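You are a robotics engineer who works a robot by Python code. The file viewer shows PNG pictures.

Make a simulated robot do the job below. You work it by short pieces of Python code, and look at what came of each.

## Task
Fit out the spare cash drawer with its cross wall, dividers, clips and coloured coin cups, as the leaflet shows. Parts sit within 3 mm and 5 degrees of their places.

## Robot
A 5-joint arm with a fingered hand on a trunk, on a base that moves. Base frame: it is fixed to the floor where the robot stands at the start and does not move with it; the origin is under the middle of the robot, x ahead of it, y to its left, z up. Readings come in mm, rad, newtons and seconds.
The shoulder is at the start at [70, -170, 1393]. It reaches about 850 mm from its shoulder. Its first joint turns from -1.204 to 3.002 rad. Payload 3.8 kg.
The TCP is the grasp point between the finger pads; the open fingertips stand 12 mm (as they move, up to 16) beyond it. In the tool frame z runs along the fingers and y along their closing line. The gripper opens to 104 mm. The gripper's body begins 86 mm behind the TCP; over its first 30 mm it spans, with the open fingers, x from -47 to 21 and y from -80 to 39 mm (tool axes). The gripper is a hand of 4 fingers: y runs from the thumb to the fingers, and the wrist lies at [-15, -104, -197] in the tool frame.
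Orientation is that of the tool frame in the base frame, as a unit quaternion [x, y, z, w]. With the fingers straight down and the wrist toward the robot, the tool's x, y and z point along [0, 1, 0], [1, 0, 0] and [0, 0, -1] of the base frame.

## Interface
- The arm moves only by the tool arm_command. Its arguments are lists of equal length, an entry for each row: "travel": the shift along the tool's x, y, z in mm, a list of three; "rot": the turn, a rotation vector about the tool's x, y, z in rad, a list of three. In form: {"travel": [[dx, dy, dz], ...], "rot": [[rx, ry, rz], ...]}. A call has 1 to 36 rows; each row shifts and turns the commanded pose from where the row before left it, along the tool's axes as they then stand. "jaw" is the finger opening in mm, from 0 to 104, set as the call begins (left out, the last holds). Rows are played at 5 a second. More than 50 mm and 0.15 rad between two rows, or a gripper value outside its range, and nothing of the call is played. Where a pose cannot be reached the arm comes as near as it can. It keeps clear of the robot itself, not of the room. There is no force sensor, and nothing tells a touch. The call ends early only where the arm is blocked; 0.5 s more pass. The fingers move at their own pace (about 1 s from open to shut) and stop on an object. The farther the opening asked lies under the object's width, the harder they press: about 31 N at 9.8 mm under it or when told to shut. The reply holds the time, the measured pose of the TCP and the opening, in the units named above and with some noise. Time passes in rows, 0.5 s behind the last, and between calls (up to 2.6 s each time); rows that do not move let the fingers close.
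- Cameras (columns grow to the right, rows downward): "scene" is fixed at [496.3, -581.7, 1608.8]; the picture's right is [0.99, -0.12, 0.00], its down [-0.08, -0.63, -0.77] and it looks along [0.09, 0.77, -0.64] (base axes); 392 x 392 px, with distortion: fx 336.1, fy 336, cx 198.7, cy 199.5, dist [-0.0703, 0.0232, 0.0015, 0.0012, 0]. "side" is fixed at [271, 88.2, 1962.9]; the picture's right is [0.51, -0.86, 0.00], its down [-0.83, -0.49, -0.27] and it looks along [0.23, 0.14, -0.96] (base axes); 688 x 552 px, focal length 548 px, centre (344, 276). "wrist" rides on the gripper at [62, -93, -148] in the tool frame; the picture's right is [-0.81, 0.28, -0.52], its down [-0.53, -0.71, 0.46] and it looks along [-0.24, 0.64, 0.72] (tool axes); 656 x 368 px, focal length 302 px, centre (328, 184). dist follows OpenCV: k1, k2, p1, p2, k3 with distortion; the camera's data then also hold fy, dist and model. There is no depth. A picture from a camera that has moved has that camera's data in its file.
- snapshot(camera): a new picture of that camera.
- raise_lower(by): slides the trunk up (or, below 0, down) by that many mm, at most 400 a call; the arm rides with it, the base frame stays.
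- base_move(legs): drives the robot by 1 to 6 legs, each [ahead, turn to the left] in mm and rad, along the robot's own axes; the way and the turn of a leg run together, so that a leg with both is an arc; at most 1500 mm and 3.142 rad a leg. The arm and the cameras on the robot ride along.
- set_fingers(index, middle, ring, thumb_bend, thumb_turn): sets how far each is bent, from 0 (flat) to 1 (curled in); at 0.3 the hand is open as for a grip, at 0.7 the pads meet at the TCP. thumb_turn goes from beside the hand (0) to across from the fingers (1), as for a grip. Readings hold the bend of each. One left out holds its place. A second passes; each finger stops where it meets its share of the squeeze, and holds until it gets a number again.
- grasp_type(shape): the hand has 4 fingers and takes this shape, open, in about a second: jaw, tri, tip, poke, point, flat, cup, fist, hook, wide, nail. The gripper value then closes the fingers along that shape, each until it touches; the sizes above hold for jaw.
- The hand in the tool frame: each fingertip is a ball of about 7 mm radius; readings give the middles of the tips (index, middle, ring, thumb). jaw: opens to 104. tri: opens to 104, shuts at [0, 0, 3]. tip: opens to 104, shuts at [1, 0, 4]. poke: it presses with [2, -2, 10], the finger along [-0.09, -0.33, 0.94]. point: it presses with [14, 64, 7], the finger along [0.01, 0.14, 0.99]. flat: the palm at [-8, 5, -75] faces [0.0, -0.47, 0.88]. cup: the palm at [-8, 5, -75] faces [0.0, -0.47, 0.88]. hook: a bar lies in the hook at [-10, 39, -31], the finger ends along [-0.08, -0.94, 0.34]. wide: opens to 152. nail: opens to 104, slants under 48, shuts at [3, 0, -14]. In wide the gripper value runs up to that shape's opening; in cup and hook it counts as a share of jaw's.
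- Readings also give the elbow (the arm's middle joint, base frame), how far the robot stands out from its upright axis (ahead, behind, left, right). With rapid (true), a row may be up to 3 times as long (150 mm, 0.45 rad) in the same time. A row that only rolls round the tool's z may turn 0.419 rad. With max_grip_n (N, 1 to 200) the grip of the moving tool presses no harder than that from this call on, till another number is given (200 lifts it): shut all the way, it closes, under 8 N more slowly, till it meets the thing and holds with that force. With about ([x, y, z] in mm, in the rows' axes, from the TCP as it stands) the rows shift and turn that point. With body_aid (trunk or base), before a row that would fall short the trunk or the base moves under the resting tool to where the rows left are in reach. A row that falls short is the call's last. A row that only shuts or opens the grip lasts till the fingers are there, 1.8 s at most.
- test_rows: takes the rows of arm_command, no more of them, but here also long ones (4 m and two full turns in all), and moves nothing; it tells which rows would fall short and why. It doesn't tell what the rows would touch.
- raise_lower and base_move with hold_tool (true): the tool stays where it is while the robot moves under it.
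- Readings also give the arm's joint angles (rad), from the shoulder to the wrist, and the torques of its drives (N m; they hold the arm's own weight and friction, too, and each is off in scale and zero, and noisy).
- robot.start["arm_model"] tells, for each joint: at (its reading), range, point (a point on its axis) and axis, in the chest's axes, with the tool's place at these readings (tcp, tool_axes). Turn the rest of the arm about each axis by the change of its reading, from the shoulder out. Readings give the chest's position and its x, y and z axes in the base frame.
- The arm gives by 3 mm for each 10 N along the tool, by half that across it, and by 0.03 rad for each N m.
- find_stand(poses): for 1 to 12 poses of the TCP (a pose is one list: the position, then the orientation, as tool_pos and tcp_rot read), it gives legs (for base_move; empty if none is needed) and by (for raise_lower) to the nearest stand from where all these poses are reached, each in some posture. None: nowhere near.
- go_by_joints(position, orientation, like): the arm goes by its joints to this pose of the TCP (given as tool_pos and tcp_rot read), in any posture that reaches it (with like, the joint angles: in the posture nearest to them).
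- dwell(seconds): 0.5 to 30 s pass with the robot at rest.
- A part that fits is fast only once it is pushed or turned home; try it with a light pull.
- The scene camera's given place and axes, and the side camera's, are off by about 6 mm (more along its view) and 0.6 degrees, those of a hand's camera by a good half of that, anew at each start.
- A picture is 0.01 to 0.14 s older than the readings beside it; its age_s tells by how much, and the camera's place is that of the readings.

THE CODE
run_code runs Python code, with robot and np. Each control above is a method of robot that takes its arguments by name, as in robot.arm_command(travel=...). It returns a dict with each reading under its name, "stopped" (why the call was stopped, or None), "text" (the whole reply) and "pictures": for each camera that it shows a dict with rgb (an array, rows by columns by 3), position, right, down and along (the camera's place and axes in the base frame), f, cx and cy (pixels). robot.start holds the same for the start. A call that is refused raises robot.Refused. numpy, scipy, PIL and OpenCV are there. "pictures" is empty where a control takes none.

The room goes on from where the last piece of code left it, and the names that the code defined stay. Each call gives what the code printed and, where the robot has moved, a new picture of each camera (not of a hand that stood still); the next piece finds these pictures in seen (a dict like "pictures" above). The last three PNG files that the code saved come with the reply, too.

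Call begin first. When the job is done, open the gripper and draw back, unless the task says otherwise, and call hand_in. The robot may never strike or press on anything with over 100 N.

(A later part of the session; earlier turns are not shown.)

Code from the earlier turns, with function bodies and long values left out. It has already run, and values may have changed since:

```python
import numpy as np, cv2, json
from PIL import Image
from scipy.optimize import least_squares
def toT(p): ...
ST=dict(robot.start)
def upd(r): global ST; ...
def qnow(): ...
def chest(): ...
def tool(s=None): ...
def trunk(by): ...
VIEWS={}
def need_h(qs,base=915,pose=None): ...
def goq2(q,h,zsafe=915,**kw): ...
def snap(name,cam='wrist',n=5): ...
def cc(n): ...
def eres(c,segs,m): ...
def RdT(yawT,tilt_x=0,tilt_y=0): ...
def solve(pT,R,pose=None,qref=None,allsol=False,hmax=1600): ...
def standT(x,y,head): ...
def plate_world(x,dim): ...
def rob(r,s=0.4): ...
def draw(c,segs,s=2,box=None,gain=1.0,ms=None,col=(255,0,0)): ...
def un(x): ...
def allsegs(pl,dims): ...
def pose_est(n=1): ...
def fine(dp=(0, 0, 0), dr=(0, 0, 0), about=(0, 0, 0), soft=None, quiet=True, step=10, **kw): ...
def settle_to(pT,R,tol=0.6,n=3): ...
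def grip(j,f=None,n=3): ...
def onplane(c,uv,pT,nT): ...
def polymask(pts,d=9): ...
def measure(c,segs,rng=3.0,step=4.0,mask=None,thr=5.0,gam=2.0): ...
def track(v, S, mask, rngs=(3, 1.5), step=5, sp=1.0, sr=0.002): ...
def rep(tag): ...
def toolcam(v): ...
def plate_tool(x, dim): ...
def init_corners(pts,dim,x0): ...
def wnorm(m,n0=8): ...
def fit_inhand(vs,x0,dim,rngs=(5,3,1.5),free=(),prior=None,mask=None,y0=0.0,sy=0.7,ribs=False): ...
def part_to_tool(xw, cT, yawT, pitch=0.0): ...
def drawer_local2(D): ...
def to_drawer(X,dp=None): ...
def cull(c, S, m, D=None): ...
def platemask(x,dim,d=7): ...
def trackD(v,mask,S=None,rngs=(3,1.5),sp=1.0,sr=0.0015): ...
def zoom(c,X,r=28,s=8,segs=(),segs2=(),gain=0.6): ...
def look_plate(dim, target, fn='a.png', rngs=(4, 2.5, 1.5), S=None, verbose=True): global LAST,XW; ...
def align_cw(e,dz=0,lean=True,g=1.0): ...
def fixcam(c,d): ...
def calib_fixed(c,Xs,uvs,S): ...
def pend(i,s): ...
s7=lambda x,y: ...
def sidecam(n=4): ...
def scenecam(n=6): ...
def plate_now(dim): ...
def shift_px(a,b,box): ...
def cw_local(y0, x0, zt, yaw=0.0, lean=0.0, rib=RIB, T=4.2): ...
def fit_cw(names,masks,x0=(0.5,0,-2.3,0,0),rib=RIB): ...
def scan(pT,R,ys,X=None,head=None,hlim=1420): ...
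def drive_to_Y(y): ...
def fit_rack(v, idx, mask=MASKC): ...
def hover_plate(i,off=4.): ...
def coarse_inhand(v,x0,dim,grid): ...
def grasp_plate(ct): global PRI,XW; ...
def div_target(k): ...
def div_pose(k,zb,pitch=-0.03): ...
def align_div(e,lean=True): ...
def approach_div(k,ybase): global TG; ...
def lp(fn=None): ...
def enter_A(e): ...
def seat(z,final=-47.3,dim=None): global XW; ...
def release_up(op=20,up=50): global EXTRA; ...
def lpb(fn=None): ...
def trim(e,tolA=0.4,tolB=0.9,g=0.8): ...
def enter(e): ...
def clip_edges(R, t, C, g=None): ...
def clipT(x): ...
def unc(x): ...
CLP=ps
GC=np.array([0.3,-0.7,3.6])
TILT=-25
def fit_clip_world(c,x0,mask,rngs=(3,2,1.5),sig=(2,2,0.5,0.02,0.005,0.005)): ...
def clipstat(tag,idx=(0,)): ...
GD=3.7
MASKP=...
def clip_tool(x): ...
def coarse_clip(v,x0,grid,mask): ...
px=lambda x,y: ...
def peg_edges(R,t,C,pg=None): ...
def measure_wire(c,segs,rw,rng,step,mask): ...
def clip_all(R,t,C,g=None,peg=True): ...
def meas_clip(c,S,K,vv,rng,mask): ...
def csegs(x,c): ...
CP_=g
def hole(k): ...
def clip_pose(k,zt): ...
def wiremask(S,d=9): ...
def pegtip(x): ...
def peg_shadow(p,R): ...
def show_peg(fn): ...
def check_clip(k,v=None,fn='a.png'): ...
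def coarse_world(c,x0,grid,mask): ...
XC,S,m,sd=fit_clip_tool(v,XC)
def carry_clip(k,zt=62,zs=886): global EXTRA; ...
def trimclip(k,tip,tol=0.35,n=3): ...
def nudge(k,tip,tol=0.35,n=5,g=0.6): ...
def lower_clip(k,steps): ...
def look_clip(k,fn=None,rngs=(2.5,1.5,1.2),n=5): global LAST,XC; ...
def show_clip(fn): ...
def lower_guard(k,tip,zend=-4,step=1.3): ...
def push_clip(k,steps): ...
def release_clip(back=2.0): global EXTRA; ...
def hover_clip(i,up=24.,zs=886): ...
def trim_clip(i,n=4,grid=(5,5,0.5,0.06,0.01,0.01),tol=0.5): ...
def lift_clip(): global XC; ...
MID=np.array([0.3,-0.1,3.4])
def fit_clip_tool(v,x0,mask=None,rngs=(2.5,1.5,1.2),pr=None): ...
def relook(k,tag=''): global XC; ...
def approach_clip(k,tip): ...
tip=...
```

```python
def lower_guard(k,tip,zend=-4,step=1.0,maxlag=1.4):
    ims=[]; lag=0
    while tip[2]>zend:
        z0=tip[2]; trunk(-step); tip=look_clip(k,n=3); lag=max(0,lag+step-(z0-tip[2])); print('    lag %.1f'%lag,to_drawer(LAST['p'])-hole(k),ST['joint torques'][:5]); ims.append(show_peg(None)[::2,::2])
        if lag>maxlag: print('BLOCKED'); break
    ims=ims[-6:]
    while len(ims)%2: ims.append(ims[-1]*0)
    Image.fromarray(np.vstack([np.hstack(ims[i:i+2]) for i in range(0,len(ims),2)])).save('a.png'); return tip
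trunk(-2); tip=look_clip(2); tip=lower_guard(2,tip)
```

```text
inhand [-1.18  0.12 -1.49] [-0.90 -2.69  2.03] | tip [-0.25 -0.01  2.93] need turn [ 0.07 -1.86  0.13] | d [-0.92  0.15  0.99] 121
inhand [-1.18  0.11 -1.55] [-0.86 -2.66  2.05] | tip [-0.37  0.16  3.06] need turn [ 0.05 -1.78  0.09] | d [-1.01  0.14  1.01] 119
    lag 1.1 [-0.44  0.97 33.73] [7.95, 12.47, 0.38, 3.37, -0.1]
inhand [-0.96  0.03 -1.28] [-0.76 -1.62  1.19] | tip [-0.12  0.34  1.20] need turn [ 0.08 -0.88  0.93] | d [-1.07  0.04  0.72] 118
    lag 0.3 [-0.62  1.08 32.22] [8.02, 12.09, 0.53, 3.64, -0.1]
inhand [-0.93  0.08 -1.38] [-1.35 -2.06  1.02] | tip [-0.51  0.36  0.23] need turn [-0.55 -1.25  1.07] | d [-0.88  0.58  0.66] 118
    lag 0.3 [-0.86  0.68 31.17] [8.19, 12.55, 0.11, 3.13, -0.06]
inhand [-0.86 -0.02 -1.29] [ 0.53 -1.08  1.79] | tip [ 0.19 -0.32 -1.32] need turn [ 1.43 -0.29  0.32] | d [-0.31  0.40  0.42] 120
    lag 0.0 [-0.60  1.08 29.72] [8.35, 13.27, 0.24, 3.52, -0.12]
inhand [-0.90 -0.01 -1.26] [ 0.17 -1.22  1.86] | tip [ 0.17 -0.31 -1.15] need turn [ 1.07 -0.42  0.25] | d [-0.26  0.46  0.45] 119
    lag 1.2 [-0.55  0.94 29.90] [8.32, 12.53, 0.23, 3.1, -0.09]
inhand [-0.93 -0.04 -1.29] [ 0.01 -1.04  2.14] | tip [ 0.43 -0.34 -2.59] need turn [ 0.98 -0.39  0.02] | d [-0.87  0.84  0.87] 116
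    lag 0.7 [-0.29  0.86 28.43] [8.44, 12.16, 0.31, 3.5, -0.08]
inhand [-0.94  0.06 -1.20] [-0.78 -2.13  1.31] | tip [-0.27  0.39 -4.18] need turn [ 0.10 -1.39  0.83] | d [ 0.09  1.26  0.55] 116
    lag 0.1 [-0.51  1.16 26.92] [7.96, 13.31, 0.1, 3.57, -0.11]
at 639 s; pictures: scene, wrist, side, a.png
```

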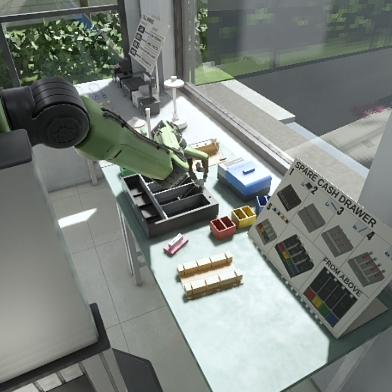

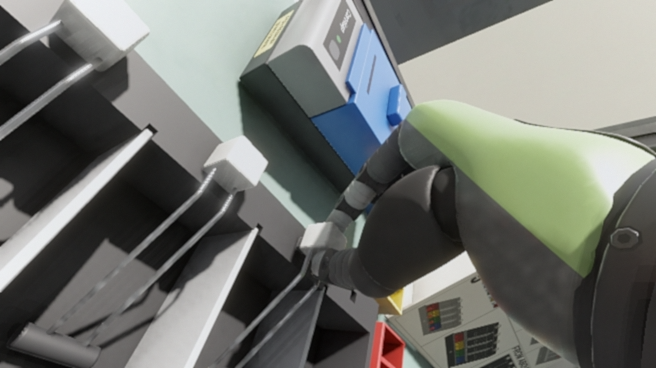

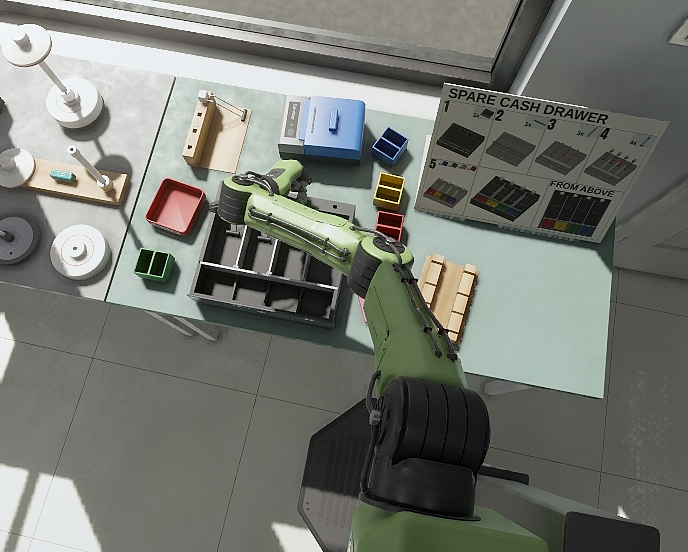

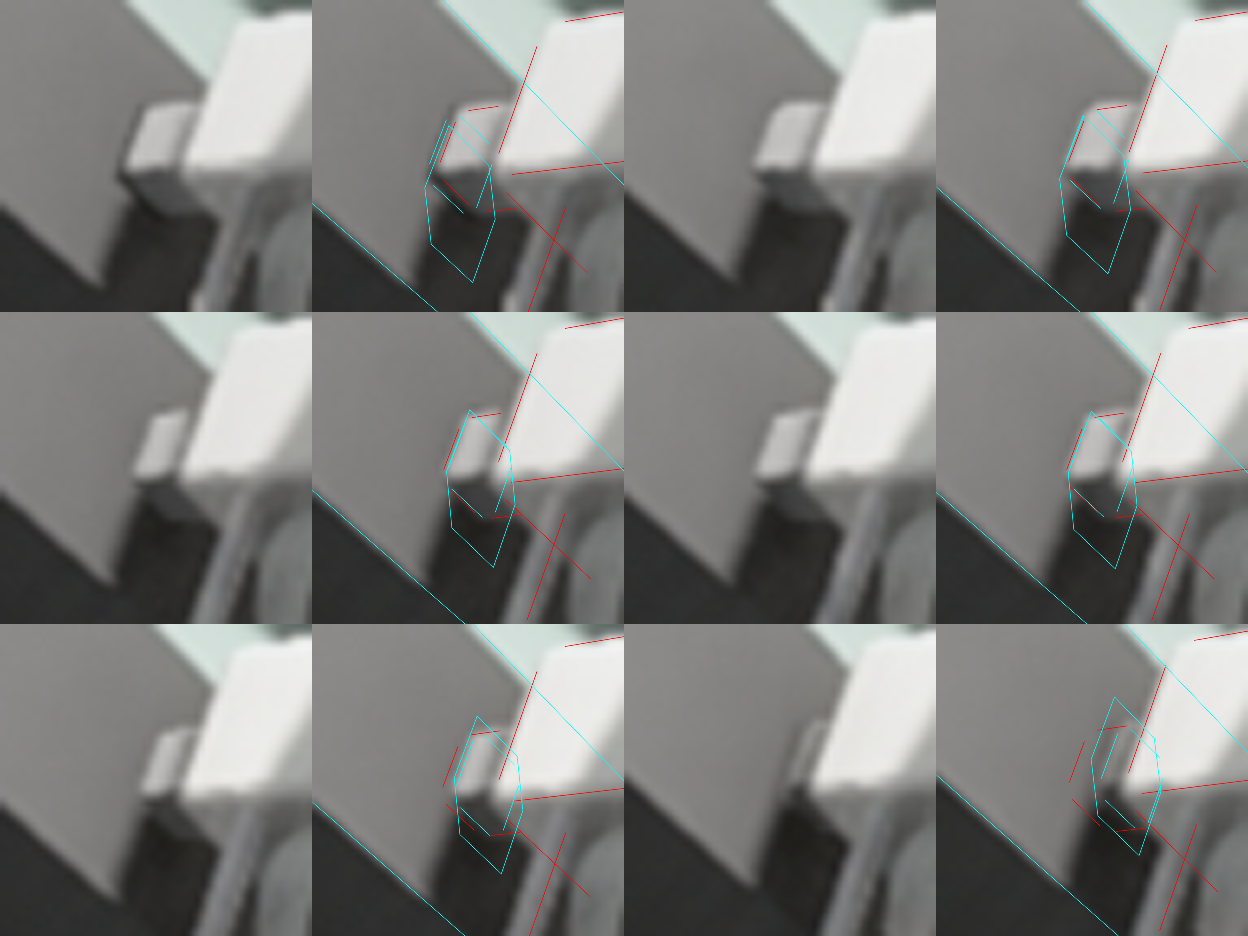

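```python
push_clip(2,(2,2,2,1.5,1.3,1.3))
```

```text
tcp [-1.05  1.11 25.27] cube [-1.79  1.78 27.26] [-1.15  0.43  0.64] [1.2, 13.2, 4.5] [0.2, -14.5, 2.9] [7.57, 12.11, 0.17, 3.86, -0.14]
tcp [-0.65  0.98 23.67] cube [-1.13  1.49 25.55] [-1.26 -0.27  0.54] [1.2, 13.2, 4.5] [0.2, -14.5, 2.9] [8.51, 11.68, 0.11, 3.03, -0.15]
tcp [-0.65  0.83 20.79] cube [-0.06 -0.14 21.35] [-1.28 -1.25 -0.70] [1.2, 13.2, 4.5] [0.2, -14.5, 2.9] [8.54, 12.42, 0.1, 2.99, -0.09]
tcp [-0.89  1.23 19.79] cube [-0.54  0.74 21.09] [-1.85 -1.55  0.09] [1.2, 13.2, 4.5] [0.2, -14.5, 2.9] [8.32, 12.83, 0.14, 3.73, -0.08]
tcp [-0.66  1.09 19.67] cube [-0.60  0.87 21.22] [-1.46 -1.77 -0.50] [1.2, 13.2, 4.5] [0.2, -14.5, 2.9] [6.53, 11.14, 0.23, 3.0, -0.08]
tcp [-0.88  1.58 19.52] cube [-0.34  0.57 20.96] [-0.64 -1.51  0.04] [0.6, 13.8, 4.3] [0.0, -14.6, 2.9] [5.91, 10.54, 0.01, 2.43, -0.12]
at 642 s; pictures: scene, wrist, side, a.png
```

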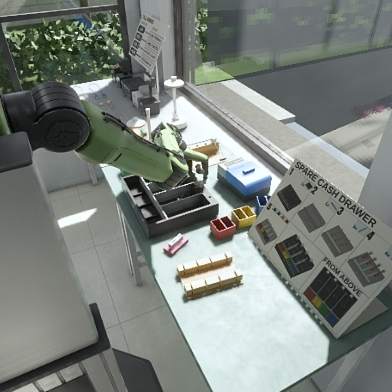

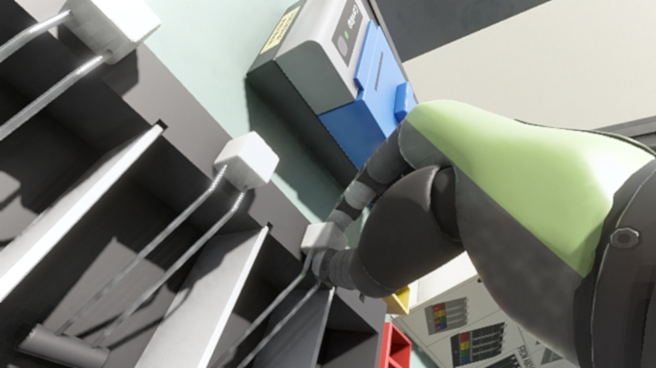

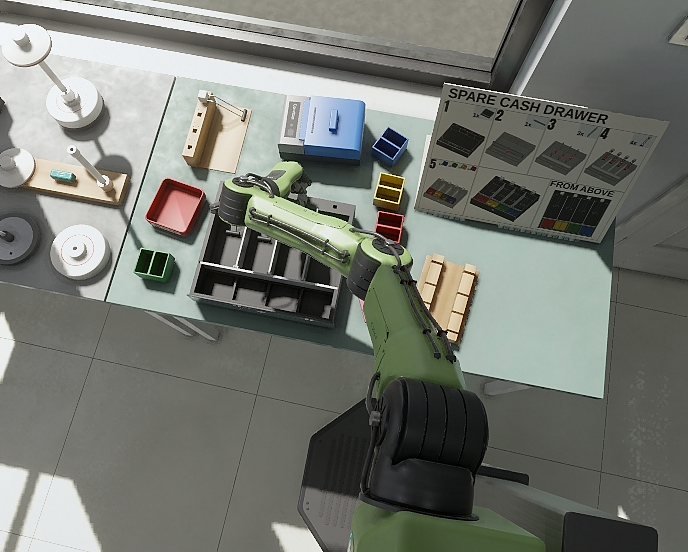

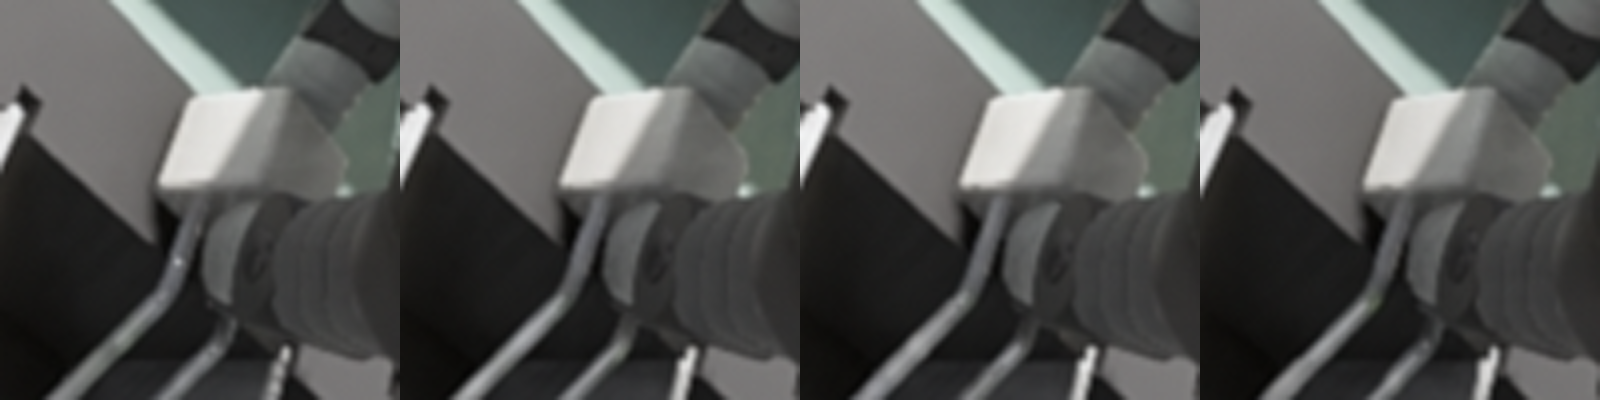

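```python
release_clip(2.3); v=snap('chk2',n=4); check_clip(1,v,None); check_clip(2,v,'b.png')
CLP[3]=[939.3,436.0,871.5,np.radians(-90),0,0]
R=RdT(90,0,TILT); scan(CLP[3][:3]+[0,0,-GD]-toT(R@GC),R,[40,55,70])
```

```text
opening 27.3 [[-0.2, 20.9, 4.0], [-9.5, -4.4, -48.1], [-25.2, -7.6, -56.5], [-0.2, -21.6, 3.2]]
clip 1 rel hole [-0.65  0.85 20.99] ang [ 1.42  0.15  1.01] d [-0.67  1.22  1.83]
clip 2 rel hole [ 0.52 -0.13 19.07] ang [ 0.08 -0.80  1.53] d [-0.64  1.20  1.80]
  Y 40 h 1112 [-0.97, 1.83, 0.62, 0.59, 1.58] m 0.18 [-9.80 19.00  6.60]
  Y 55 h 1133 [-0.96, 1.78, 0.66, 0.55, 1.53] m 0.20 [-10.70  20.80   8.50]
  Y 70 h 1151 [-0.94, 1.74, 0.69, 0.53, 1.48] m 0.21 [-12.40  24.40  11.10]
at 648 s; pictures: scene, wrist, side, b.png
```

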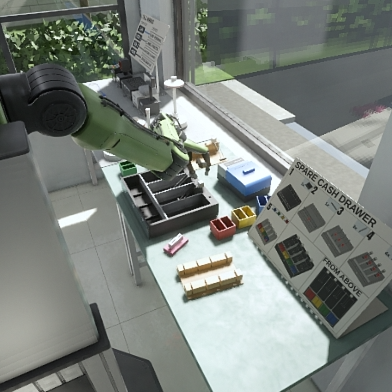

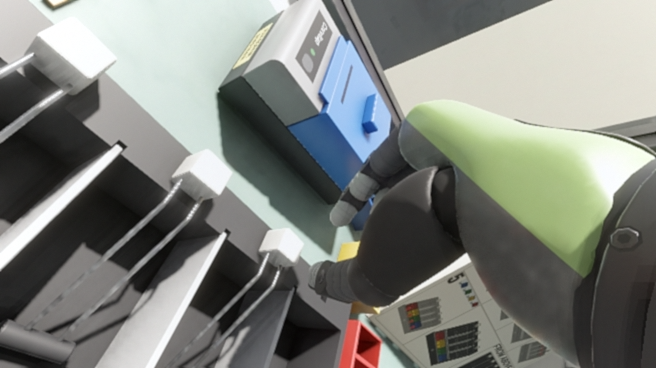

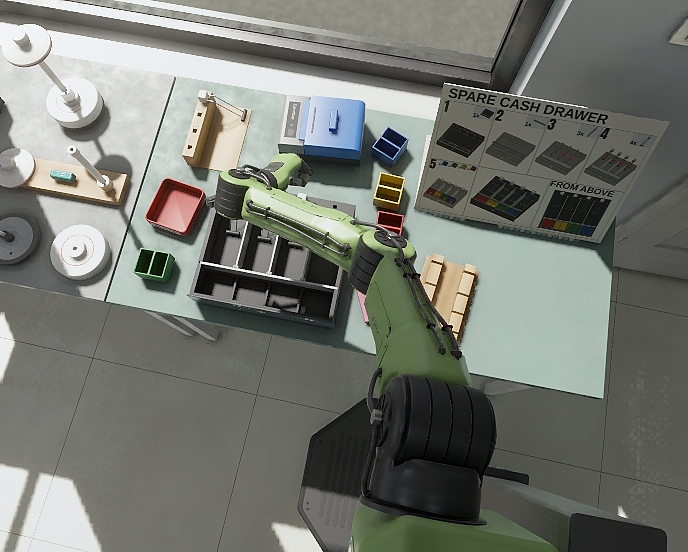

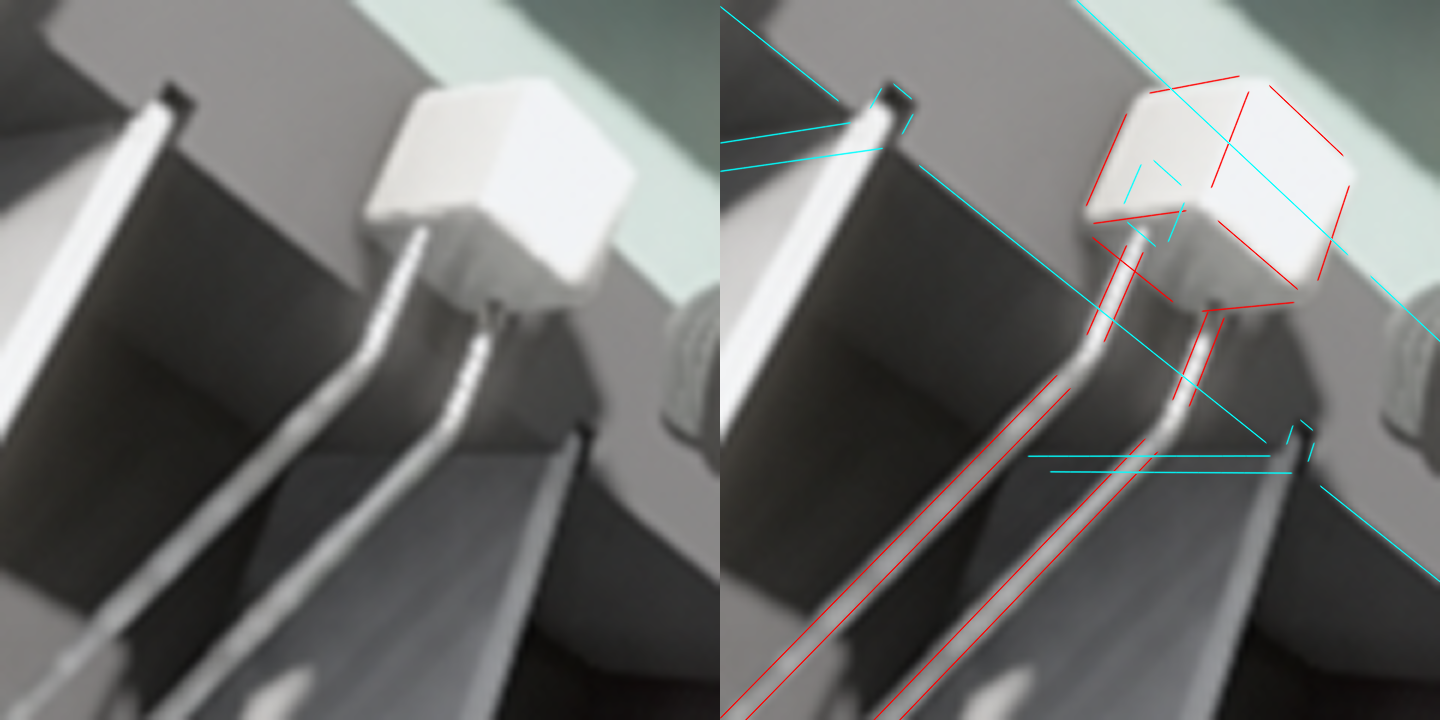

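```python
trunk(45); drive_to_Y(52); dp,xc=hover_clip(3)
```

```text
[-0.96  1.79  0.65  0.56  1.54] 1152.2350212753418
via [-0.49, 1.13, 1.03, -0.29, 1.39]
tcpT [ 937.45  433.94  896.30] yawT 90.26 zaxis [ 424    0 -906] open 27.4 chestT [  129.59    49.35  1153.00] headT 90.15 q [-0.963, 1.798, 0.651, 0.567, 1.536]
clip [ 940.02  436.12  871.26] [-90.13   0.03  -0.19] 3.90 err [  1.47   2.93 -24.48] [ 4.14 -1.12 -7.49]
clip [ 940.66  436.98  871.11] [-90.01   0.29  -0.15] 4.01 err [  1.01   0.74 -24.69] [ 3.19  1.34 -3.34]
clip [ 939.32  436.45  870.96] [-89.93   0.30  -0.19] 3.95 err [ -0.52  -0.16 -23.64] [ 4.93  0.75 -2.17]
clip [ 939.74  436.88  871.03] [-89.94   0.34  -0.22] 3.97 err [ -0.44   0.11 -24.60] [ 3.64 -1.02 -3.07]
at 664 s; pictures: scene, wrist, side, a.png
```

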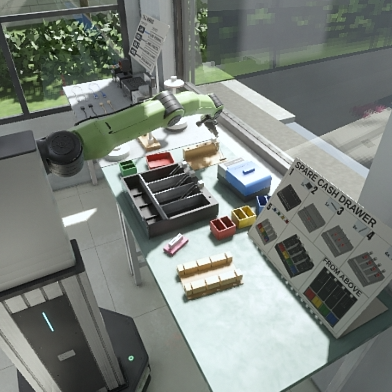

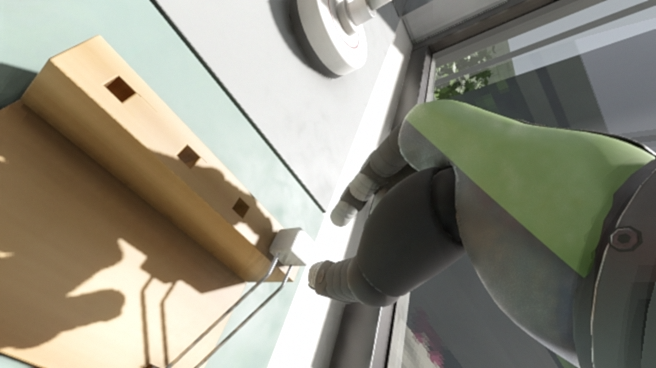

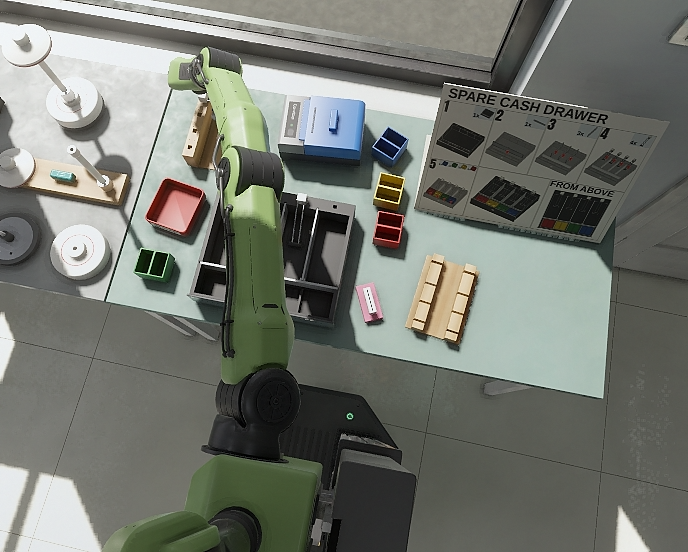

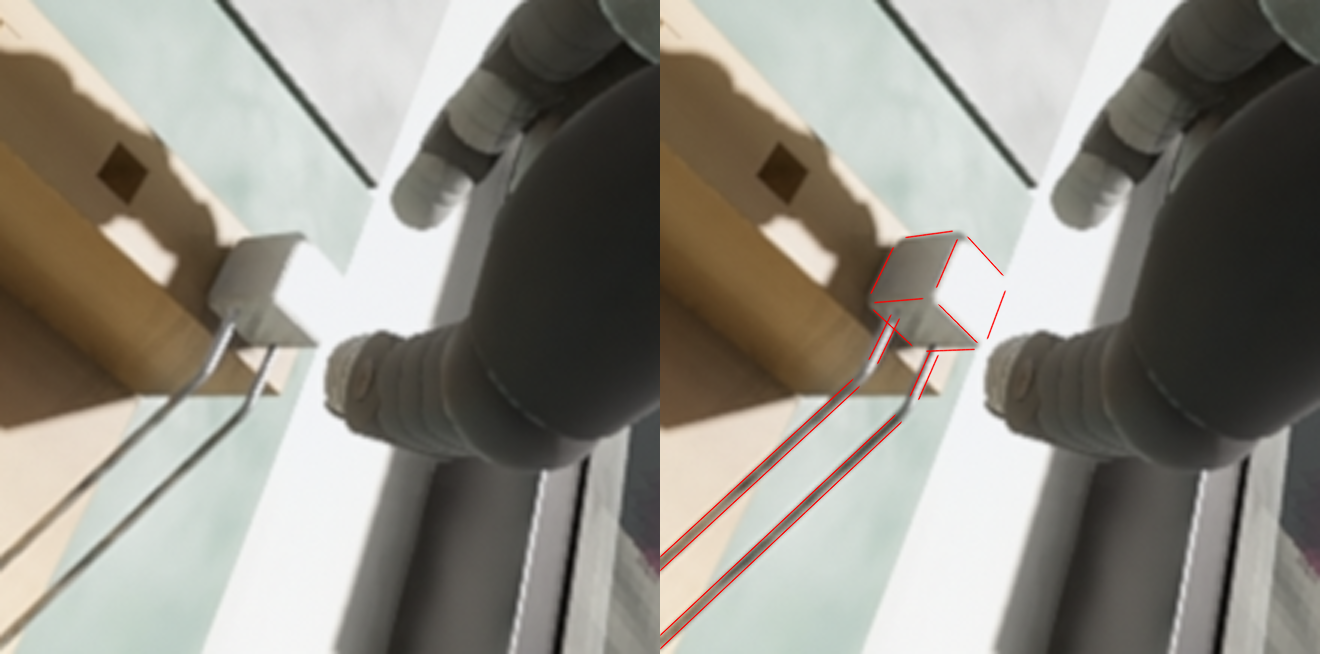

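```python
CLP[3]=np.r_[xc[:2],871.4,xc[3],0,0]
trunk(dp[2]+10); dp,xc=trim_clip(3,6,grid=(2,2,0.5,0.03,0.01,0.01)); CLP[3]=np.r_[xc[:2],871.4,xc[3],0,0]
assert np.abs(dp[:2]).max()<0.7
trunk(dp[2]); im1=clipstat('down',(3,)); grip(0,7,n=6); im2=clipstat('shut',(3,)); Image.fromarray(np.vstack([im1,im2])).save('a.png')
```

```text
clip [ 939.01  436.73  871.19] [-90.08   0.22  -0.26] 3.95 err [-0.22 -0.22 -9.57] [ 4.35 -2.31 -7.51]
down 3 [ 940.21  436.82  871.19] [-90.12   0.20  -0.27] gc rel [-0.65 -0.16 -3.51]
    [-0.2, 20.9, 4.0] [-0.4, -21.5, 2.9] [7.16, 10.19, 0.07, -4.76, -0.11, -0.4, 0.01]
opening 14.5 [[0.5, 14.1, 3.7], [-8.1, -3.7, -54.0], [-25.5, -5.6, -62.7], [0.0, -13.3, 2.7]]
shut 3 [ 939.86  437.65  871.58] [-87.87  -0.76   0.29] gc rel [-0.13 -1.13 -4.38]
    [0.5, 14.1, 3.7] [0.0, -13.3, 2.7] [6.69, 10.82, 0.13, -4.97, -0.11, -0.3, 0.1]
at 668 s; pictures: scene, wrist, side, a.png
```

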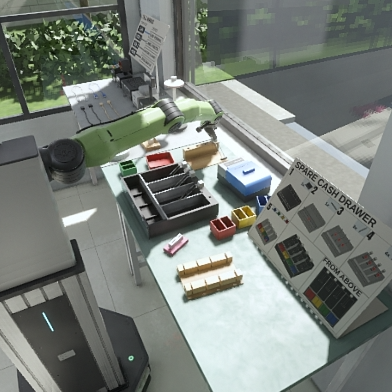

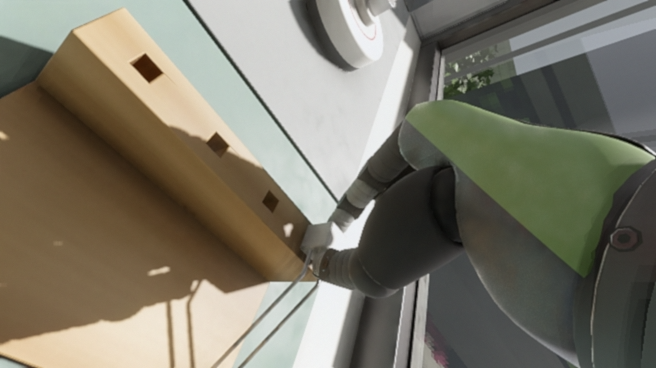

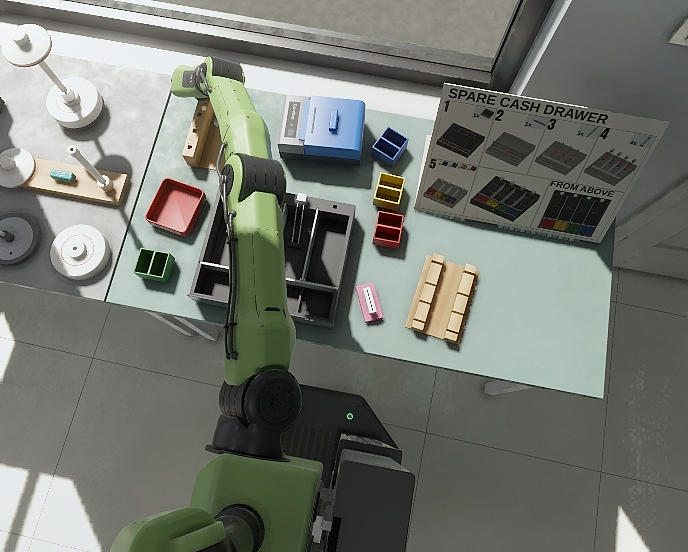

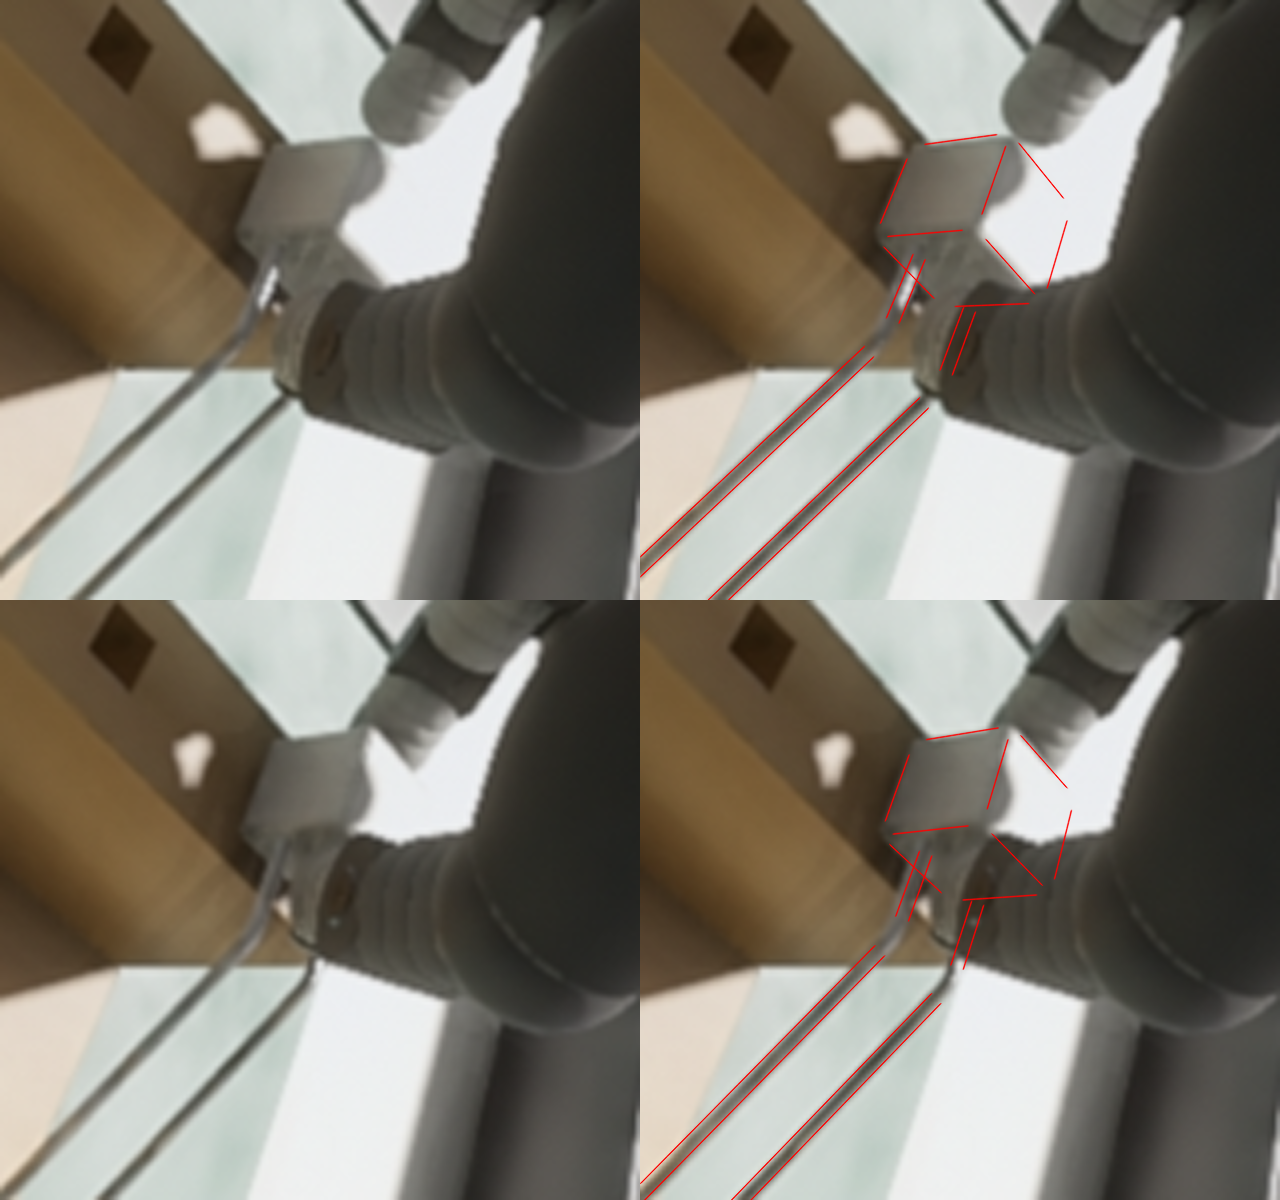

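```python
lift_clip()
pT,R=clip_pose(3,62); print(pT); scan(pT,R,[-260,-245,-230])
```

```text
14.6 [0.5, 14.1, 3.7] [0.0, -13.3, 2.7]
14.9 [0.5, 14.1, 3.7] [0.0, -13.3, 2.7]
14.9 [0.5, 14.1, 3.7] [0.0, -13.3, 2.7]
14.9 [0.5, 14.1, 3.7] [0.0, -13.3, 2.7]
14.9 [0.5, 14.1, 3.7] [0.0, -13.3, 2.7]
[-1.10  0.16 -1.47] [ 0.53 -0.80  1.73] 4.630443518579193 [ 0.27  0.31  0.54  0.01  0.01  0.01]
[ 729.95   91.57  950.45]
  Y -260 h 1400 [0.23, 0.77, 1.2, -1.73, 1.17] m 0.27 [-3.50 -0.20  1.60]
  Y -245 h 1429 [0.18, 0.75, 1.16, -1.66, 1.2] m 0.34 [-3.20 -0.20  1.90]
  Y -230 h 1453 [0.14, 0.74, 1.13, -1.6, 1.23] m 0.40 [-3.00 -0.30  2.00]
at 672 s; pictures: scene, wrist, side, a.png
```

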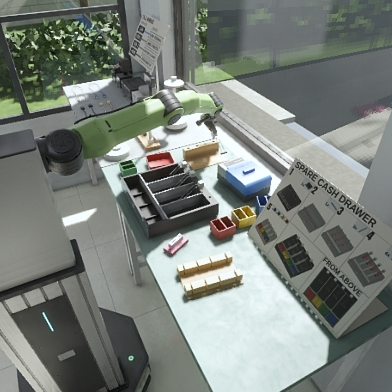

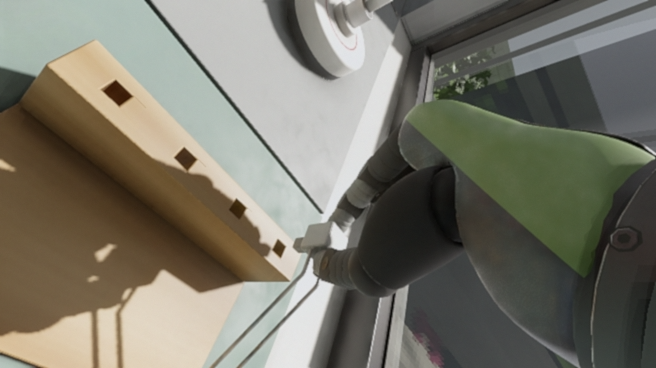

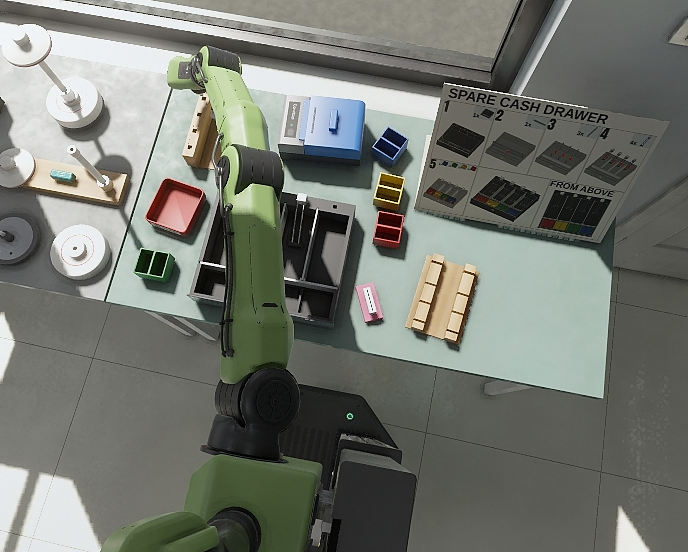

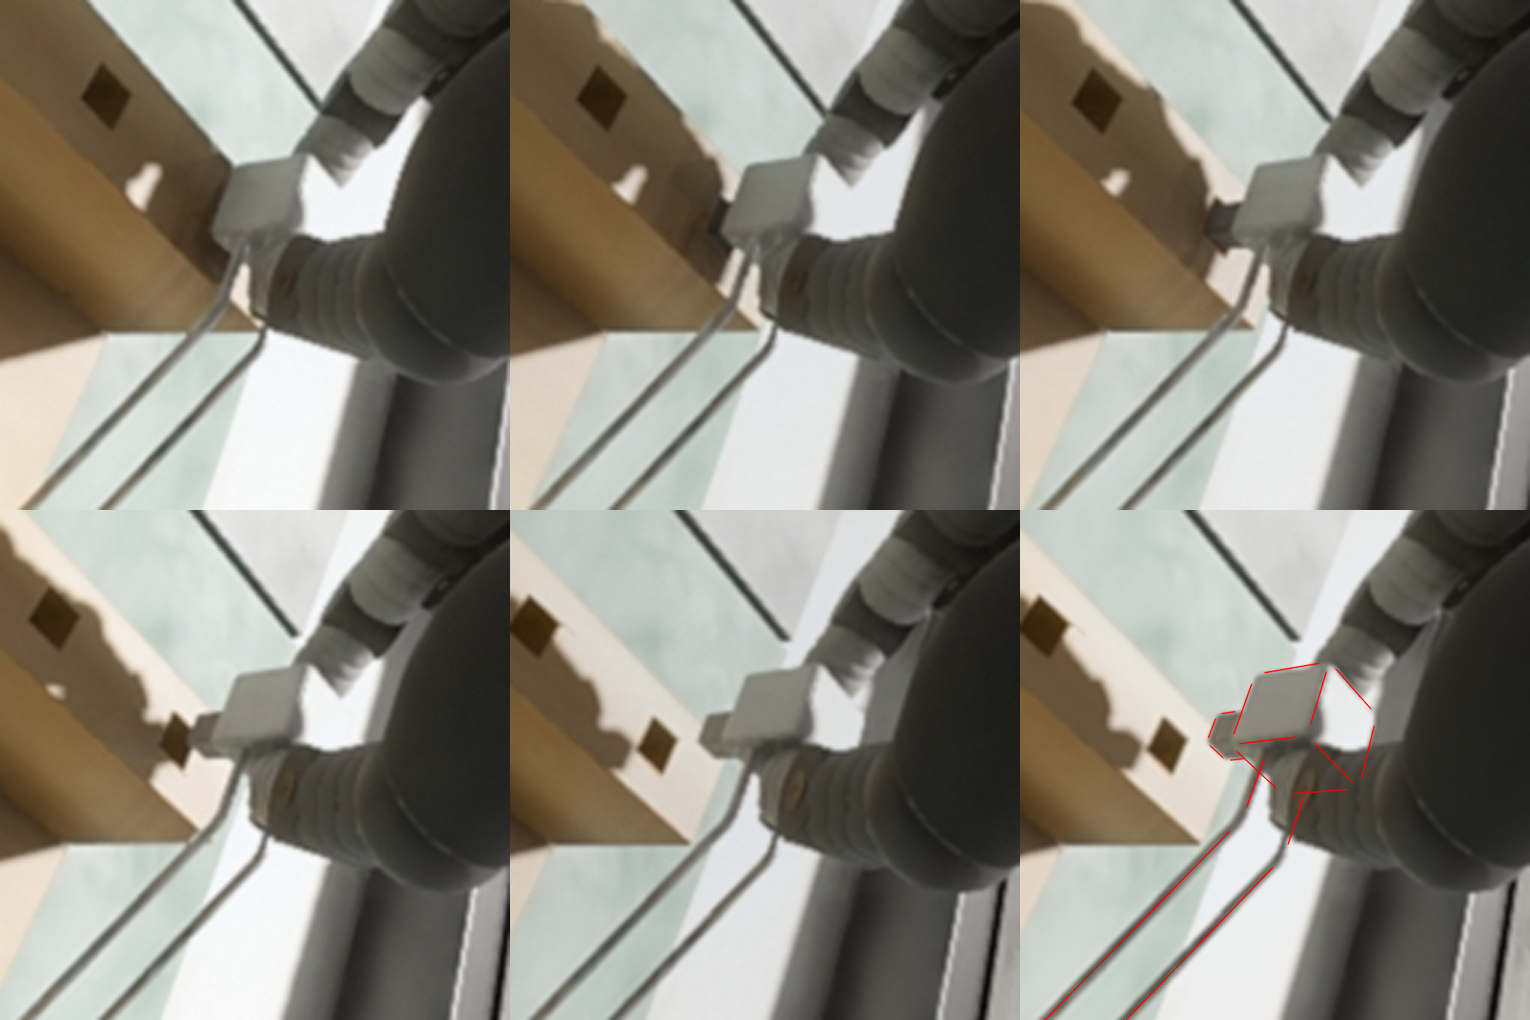

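```python
EXTRA=[(clip_tool(XC)[0]@[CP_['u2'],0,CP_['z2']],18),(pegtip(XC),6)]
trunk(1020-tool()[0][2])
hs=[need_h([qnow()],886,standT(131,y,90.15)) for y in np.arange(50,-260,-30)]; print(np.round(hs),chest()[0][2])
if max(hs)+15>chest()[0][2]: trunk(max(hs)+15-chest()[0][2])
drive_to_Y(-243)
pT,R=clip_pose(3,62); q,h=solve(pT,R,qref=np.array([0.15,0.73,1.1,-1.6,1.2])); print(q,h); goq2(q,h,zsafe=886,dp=25,dr=0.08); upd(robot.dwell(seconds=1))
tip=relook(3); show_clip('b.png')
```

```text
[ 1213.00  1213.00  1213.00  1213.00  1213.00  1213.00  1213.00  1213.00  1213.00  1213.00  1213.00] 1267.8
[ 0.18  0.75  1.17 -1.66  1.20] 1429.4802342039472
via [-0.23, 1.37, 1.13, 0.11, 1.23]
tcpT [ 729.23   89.91  957.70] yawT -2.01 zaxis [  -3 -419 -908] open 13.9 chestT [ 131.58 -244.87 1435.40] headT 90.15 q [0.185, 0.749, 1.166, -1.672, 1.199]
 coarse [-2.01  1.19  0.81] [ 1.52 -1.88  0.98] 4.19
inhand [-1.21  0.31 -2.10] [ 0.20 -2.50  1.11] | tip [-0.71 -0.26 69.22] need turn [-0.11 -1.86  0.60] | d [-0.17  0.64  1.47] 127
at 690 s; pictures: scene, wrist, side, b.png
```

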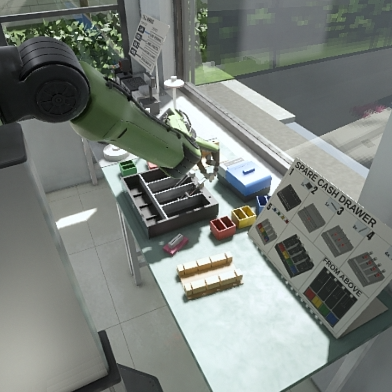

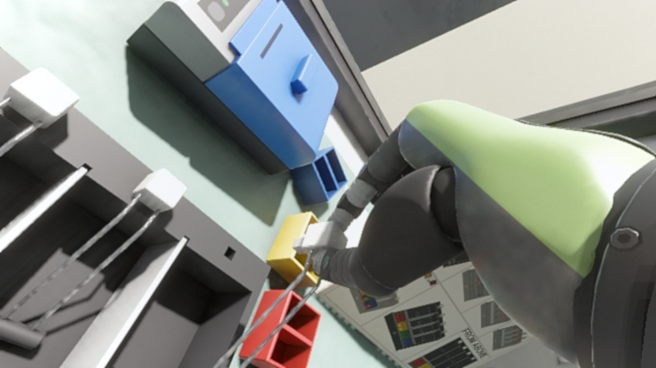

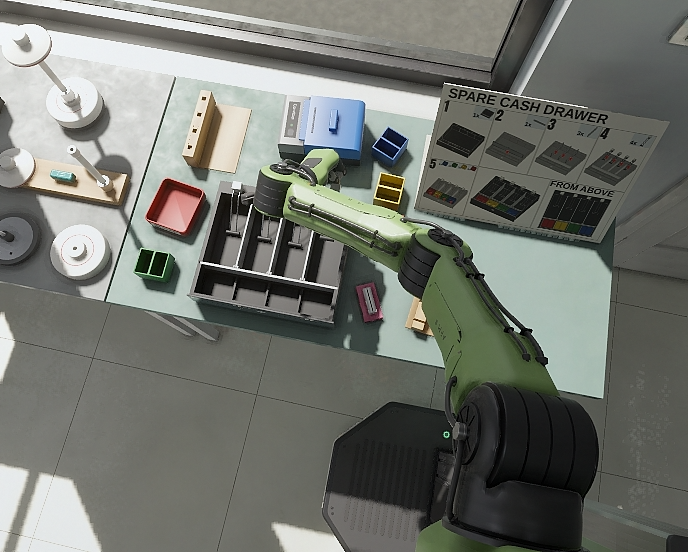

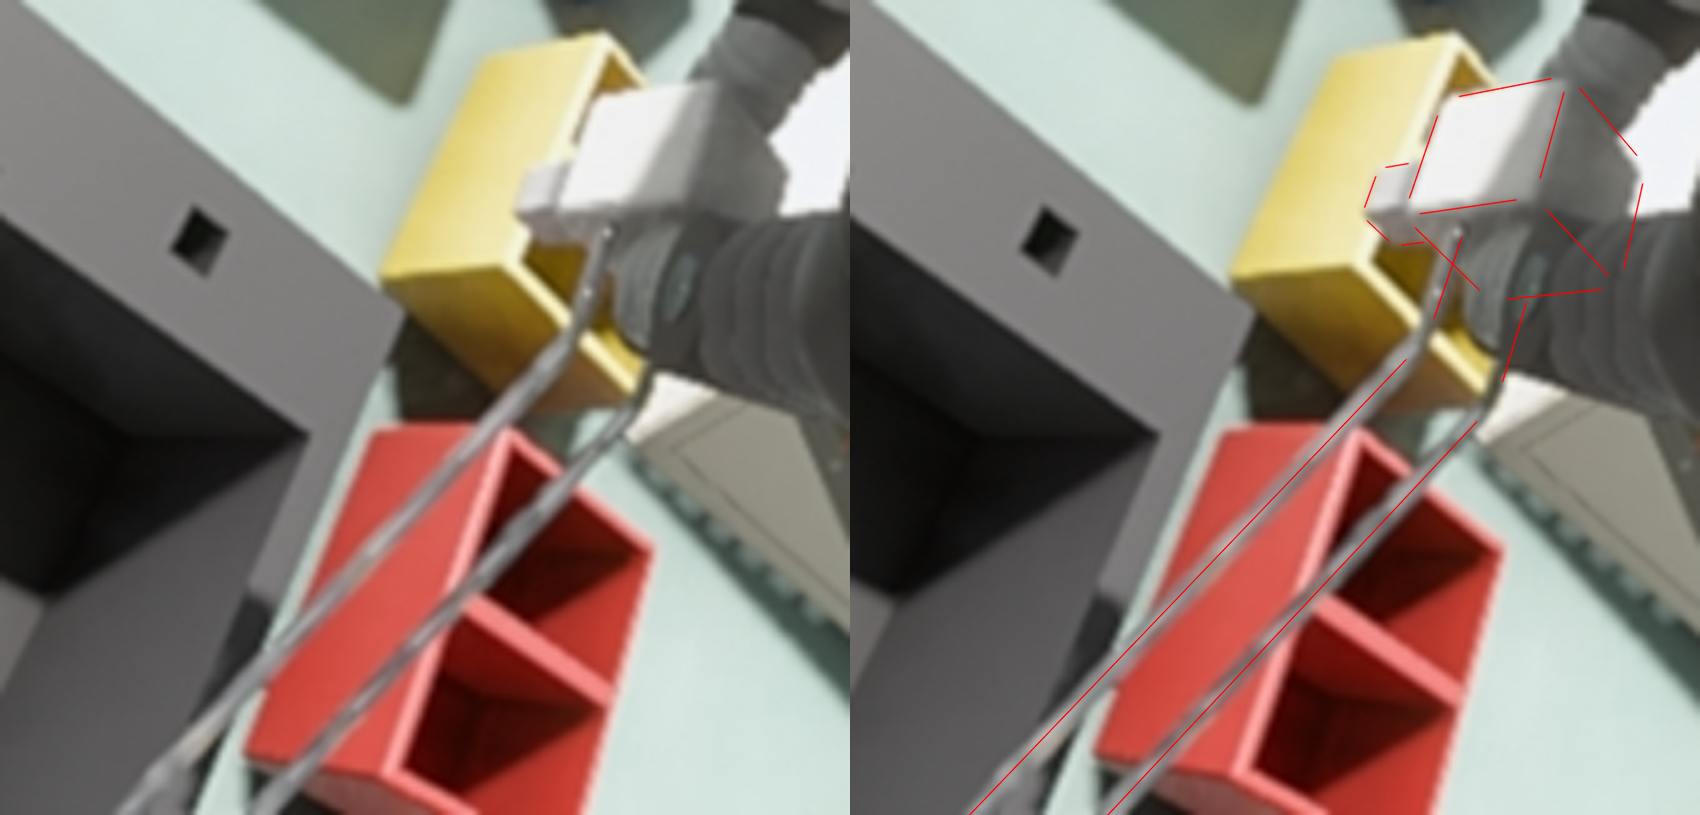

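```python
VIEWS['k3']=LAST['v']
tip=approach_clip(3,tip)
```

```text
inhand [-0.35  0.28 -3.25] [ 1.73 -2.92  1.19] | tip [-0.06  1.16 70.26] need turn [ 1.52 -0.54  0.07] | d [-0.47  0.79  0.78] 120
inhand [-0.51  0.31 -2.97] [ 2.15 -2.37 -1.54] | tip [  0.08   1.03  24.71] need turn [ 1.85  0.01  2.78] | d [-0.15  0.86  1.15] 115
inhand [-0.69  0.30 -2.38] [ 0.48 -1.64 -0.68] | tip [  0.61   0.23  23.89] need turn [-1.68  0.80 -0.98] | d [-0.93  0.25  1.03] 125
 coarse [-0.71  0.18 -1.92] [ 0.28 -0.75  0.30] 4.29
inhand [-0.87  0.41 -2.37] [-0.74 -2.64 -1.15] | tip [-0.44  1.34  8.41] need turn [-3.00 -0.26 -0.50] | d [-0.61  1.18  0.86] 120
inhand [-0.77  0.23 -1.93] [ 0.00 -2.38  1.44] | tip [ 0.66 -0.52  8.31] need turn [ 0.72  0.53 -2.61] | d [-0.39  0.82  0.98] 106
inhand [-0.93  0.21 -1.31] [-1.65 -2.75  1.27] | tip [-0.61  1.07  1.98] need turn [-0.99  0.11 -2.48] | d [-1.55 -0.17  1.94] 110
inhand [-0.85  0.18 -1.41] [-2.05 -2.13  0.71] | tip [ 0.19 -0.10  1.68] need turn [-1.43  0.84 -2.00] | d [-0.98  0.74  1.09] 104
at 700 s; pictures: scene, wrist, side, a.png, b.png
```

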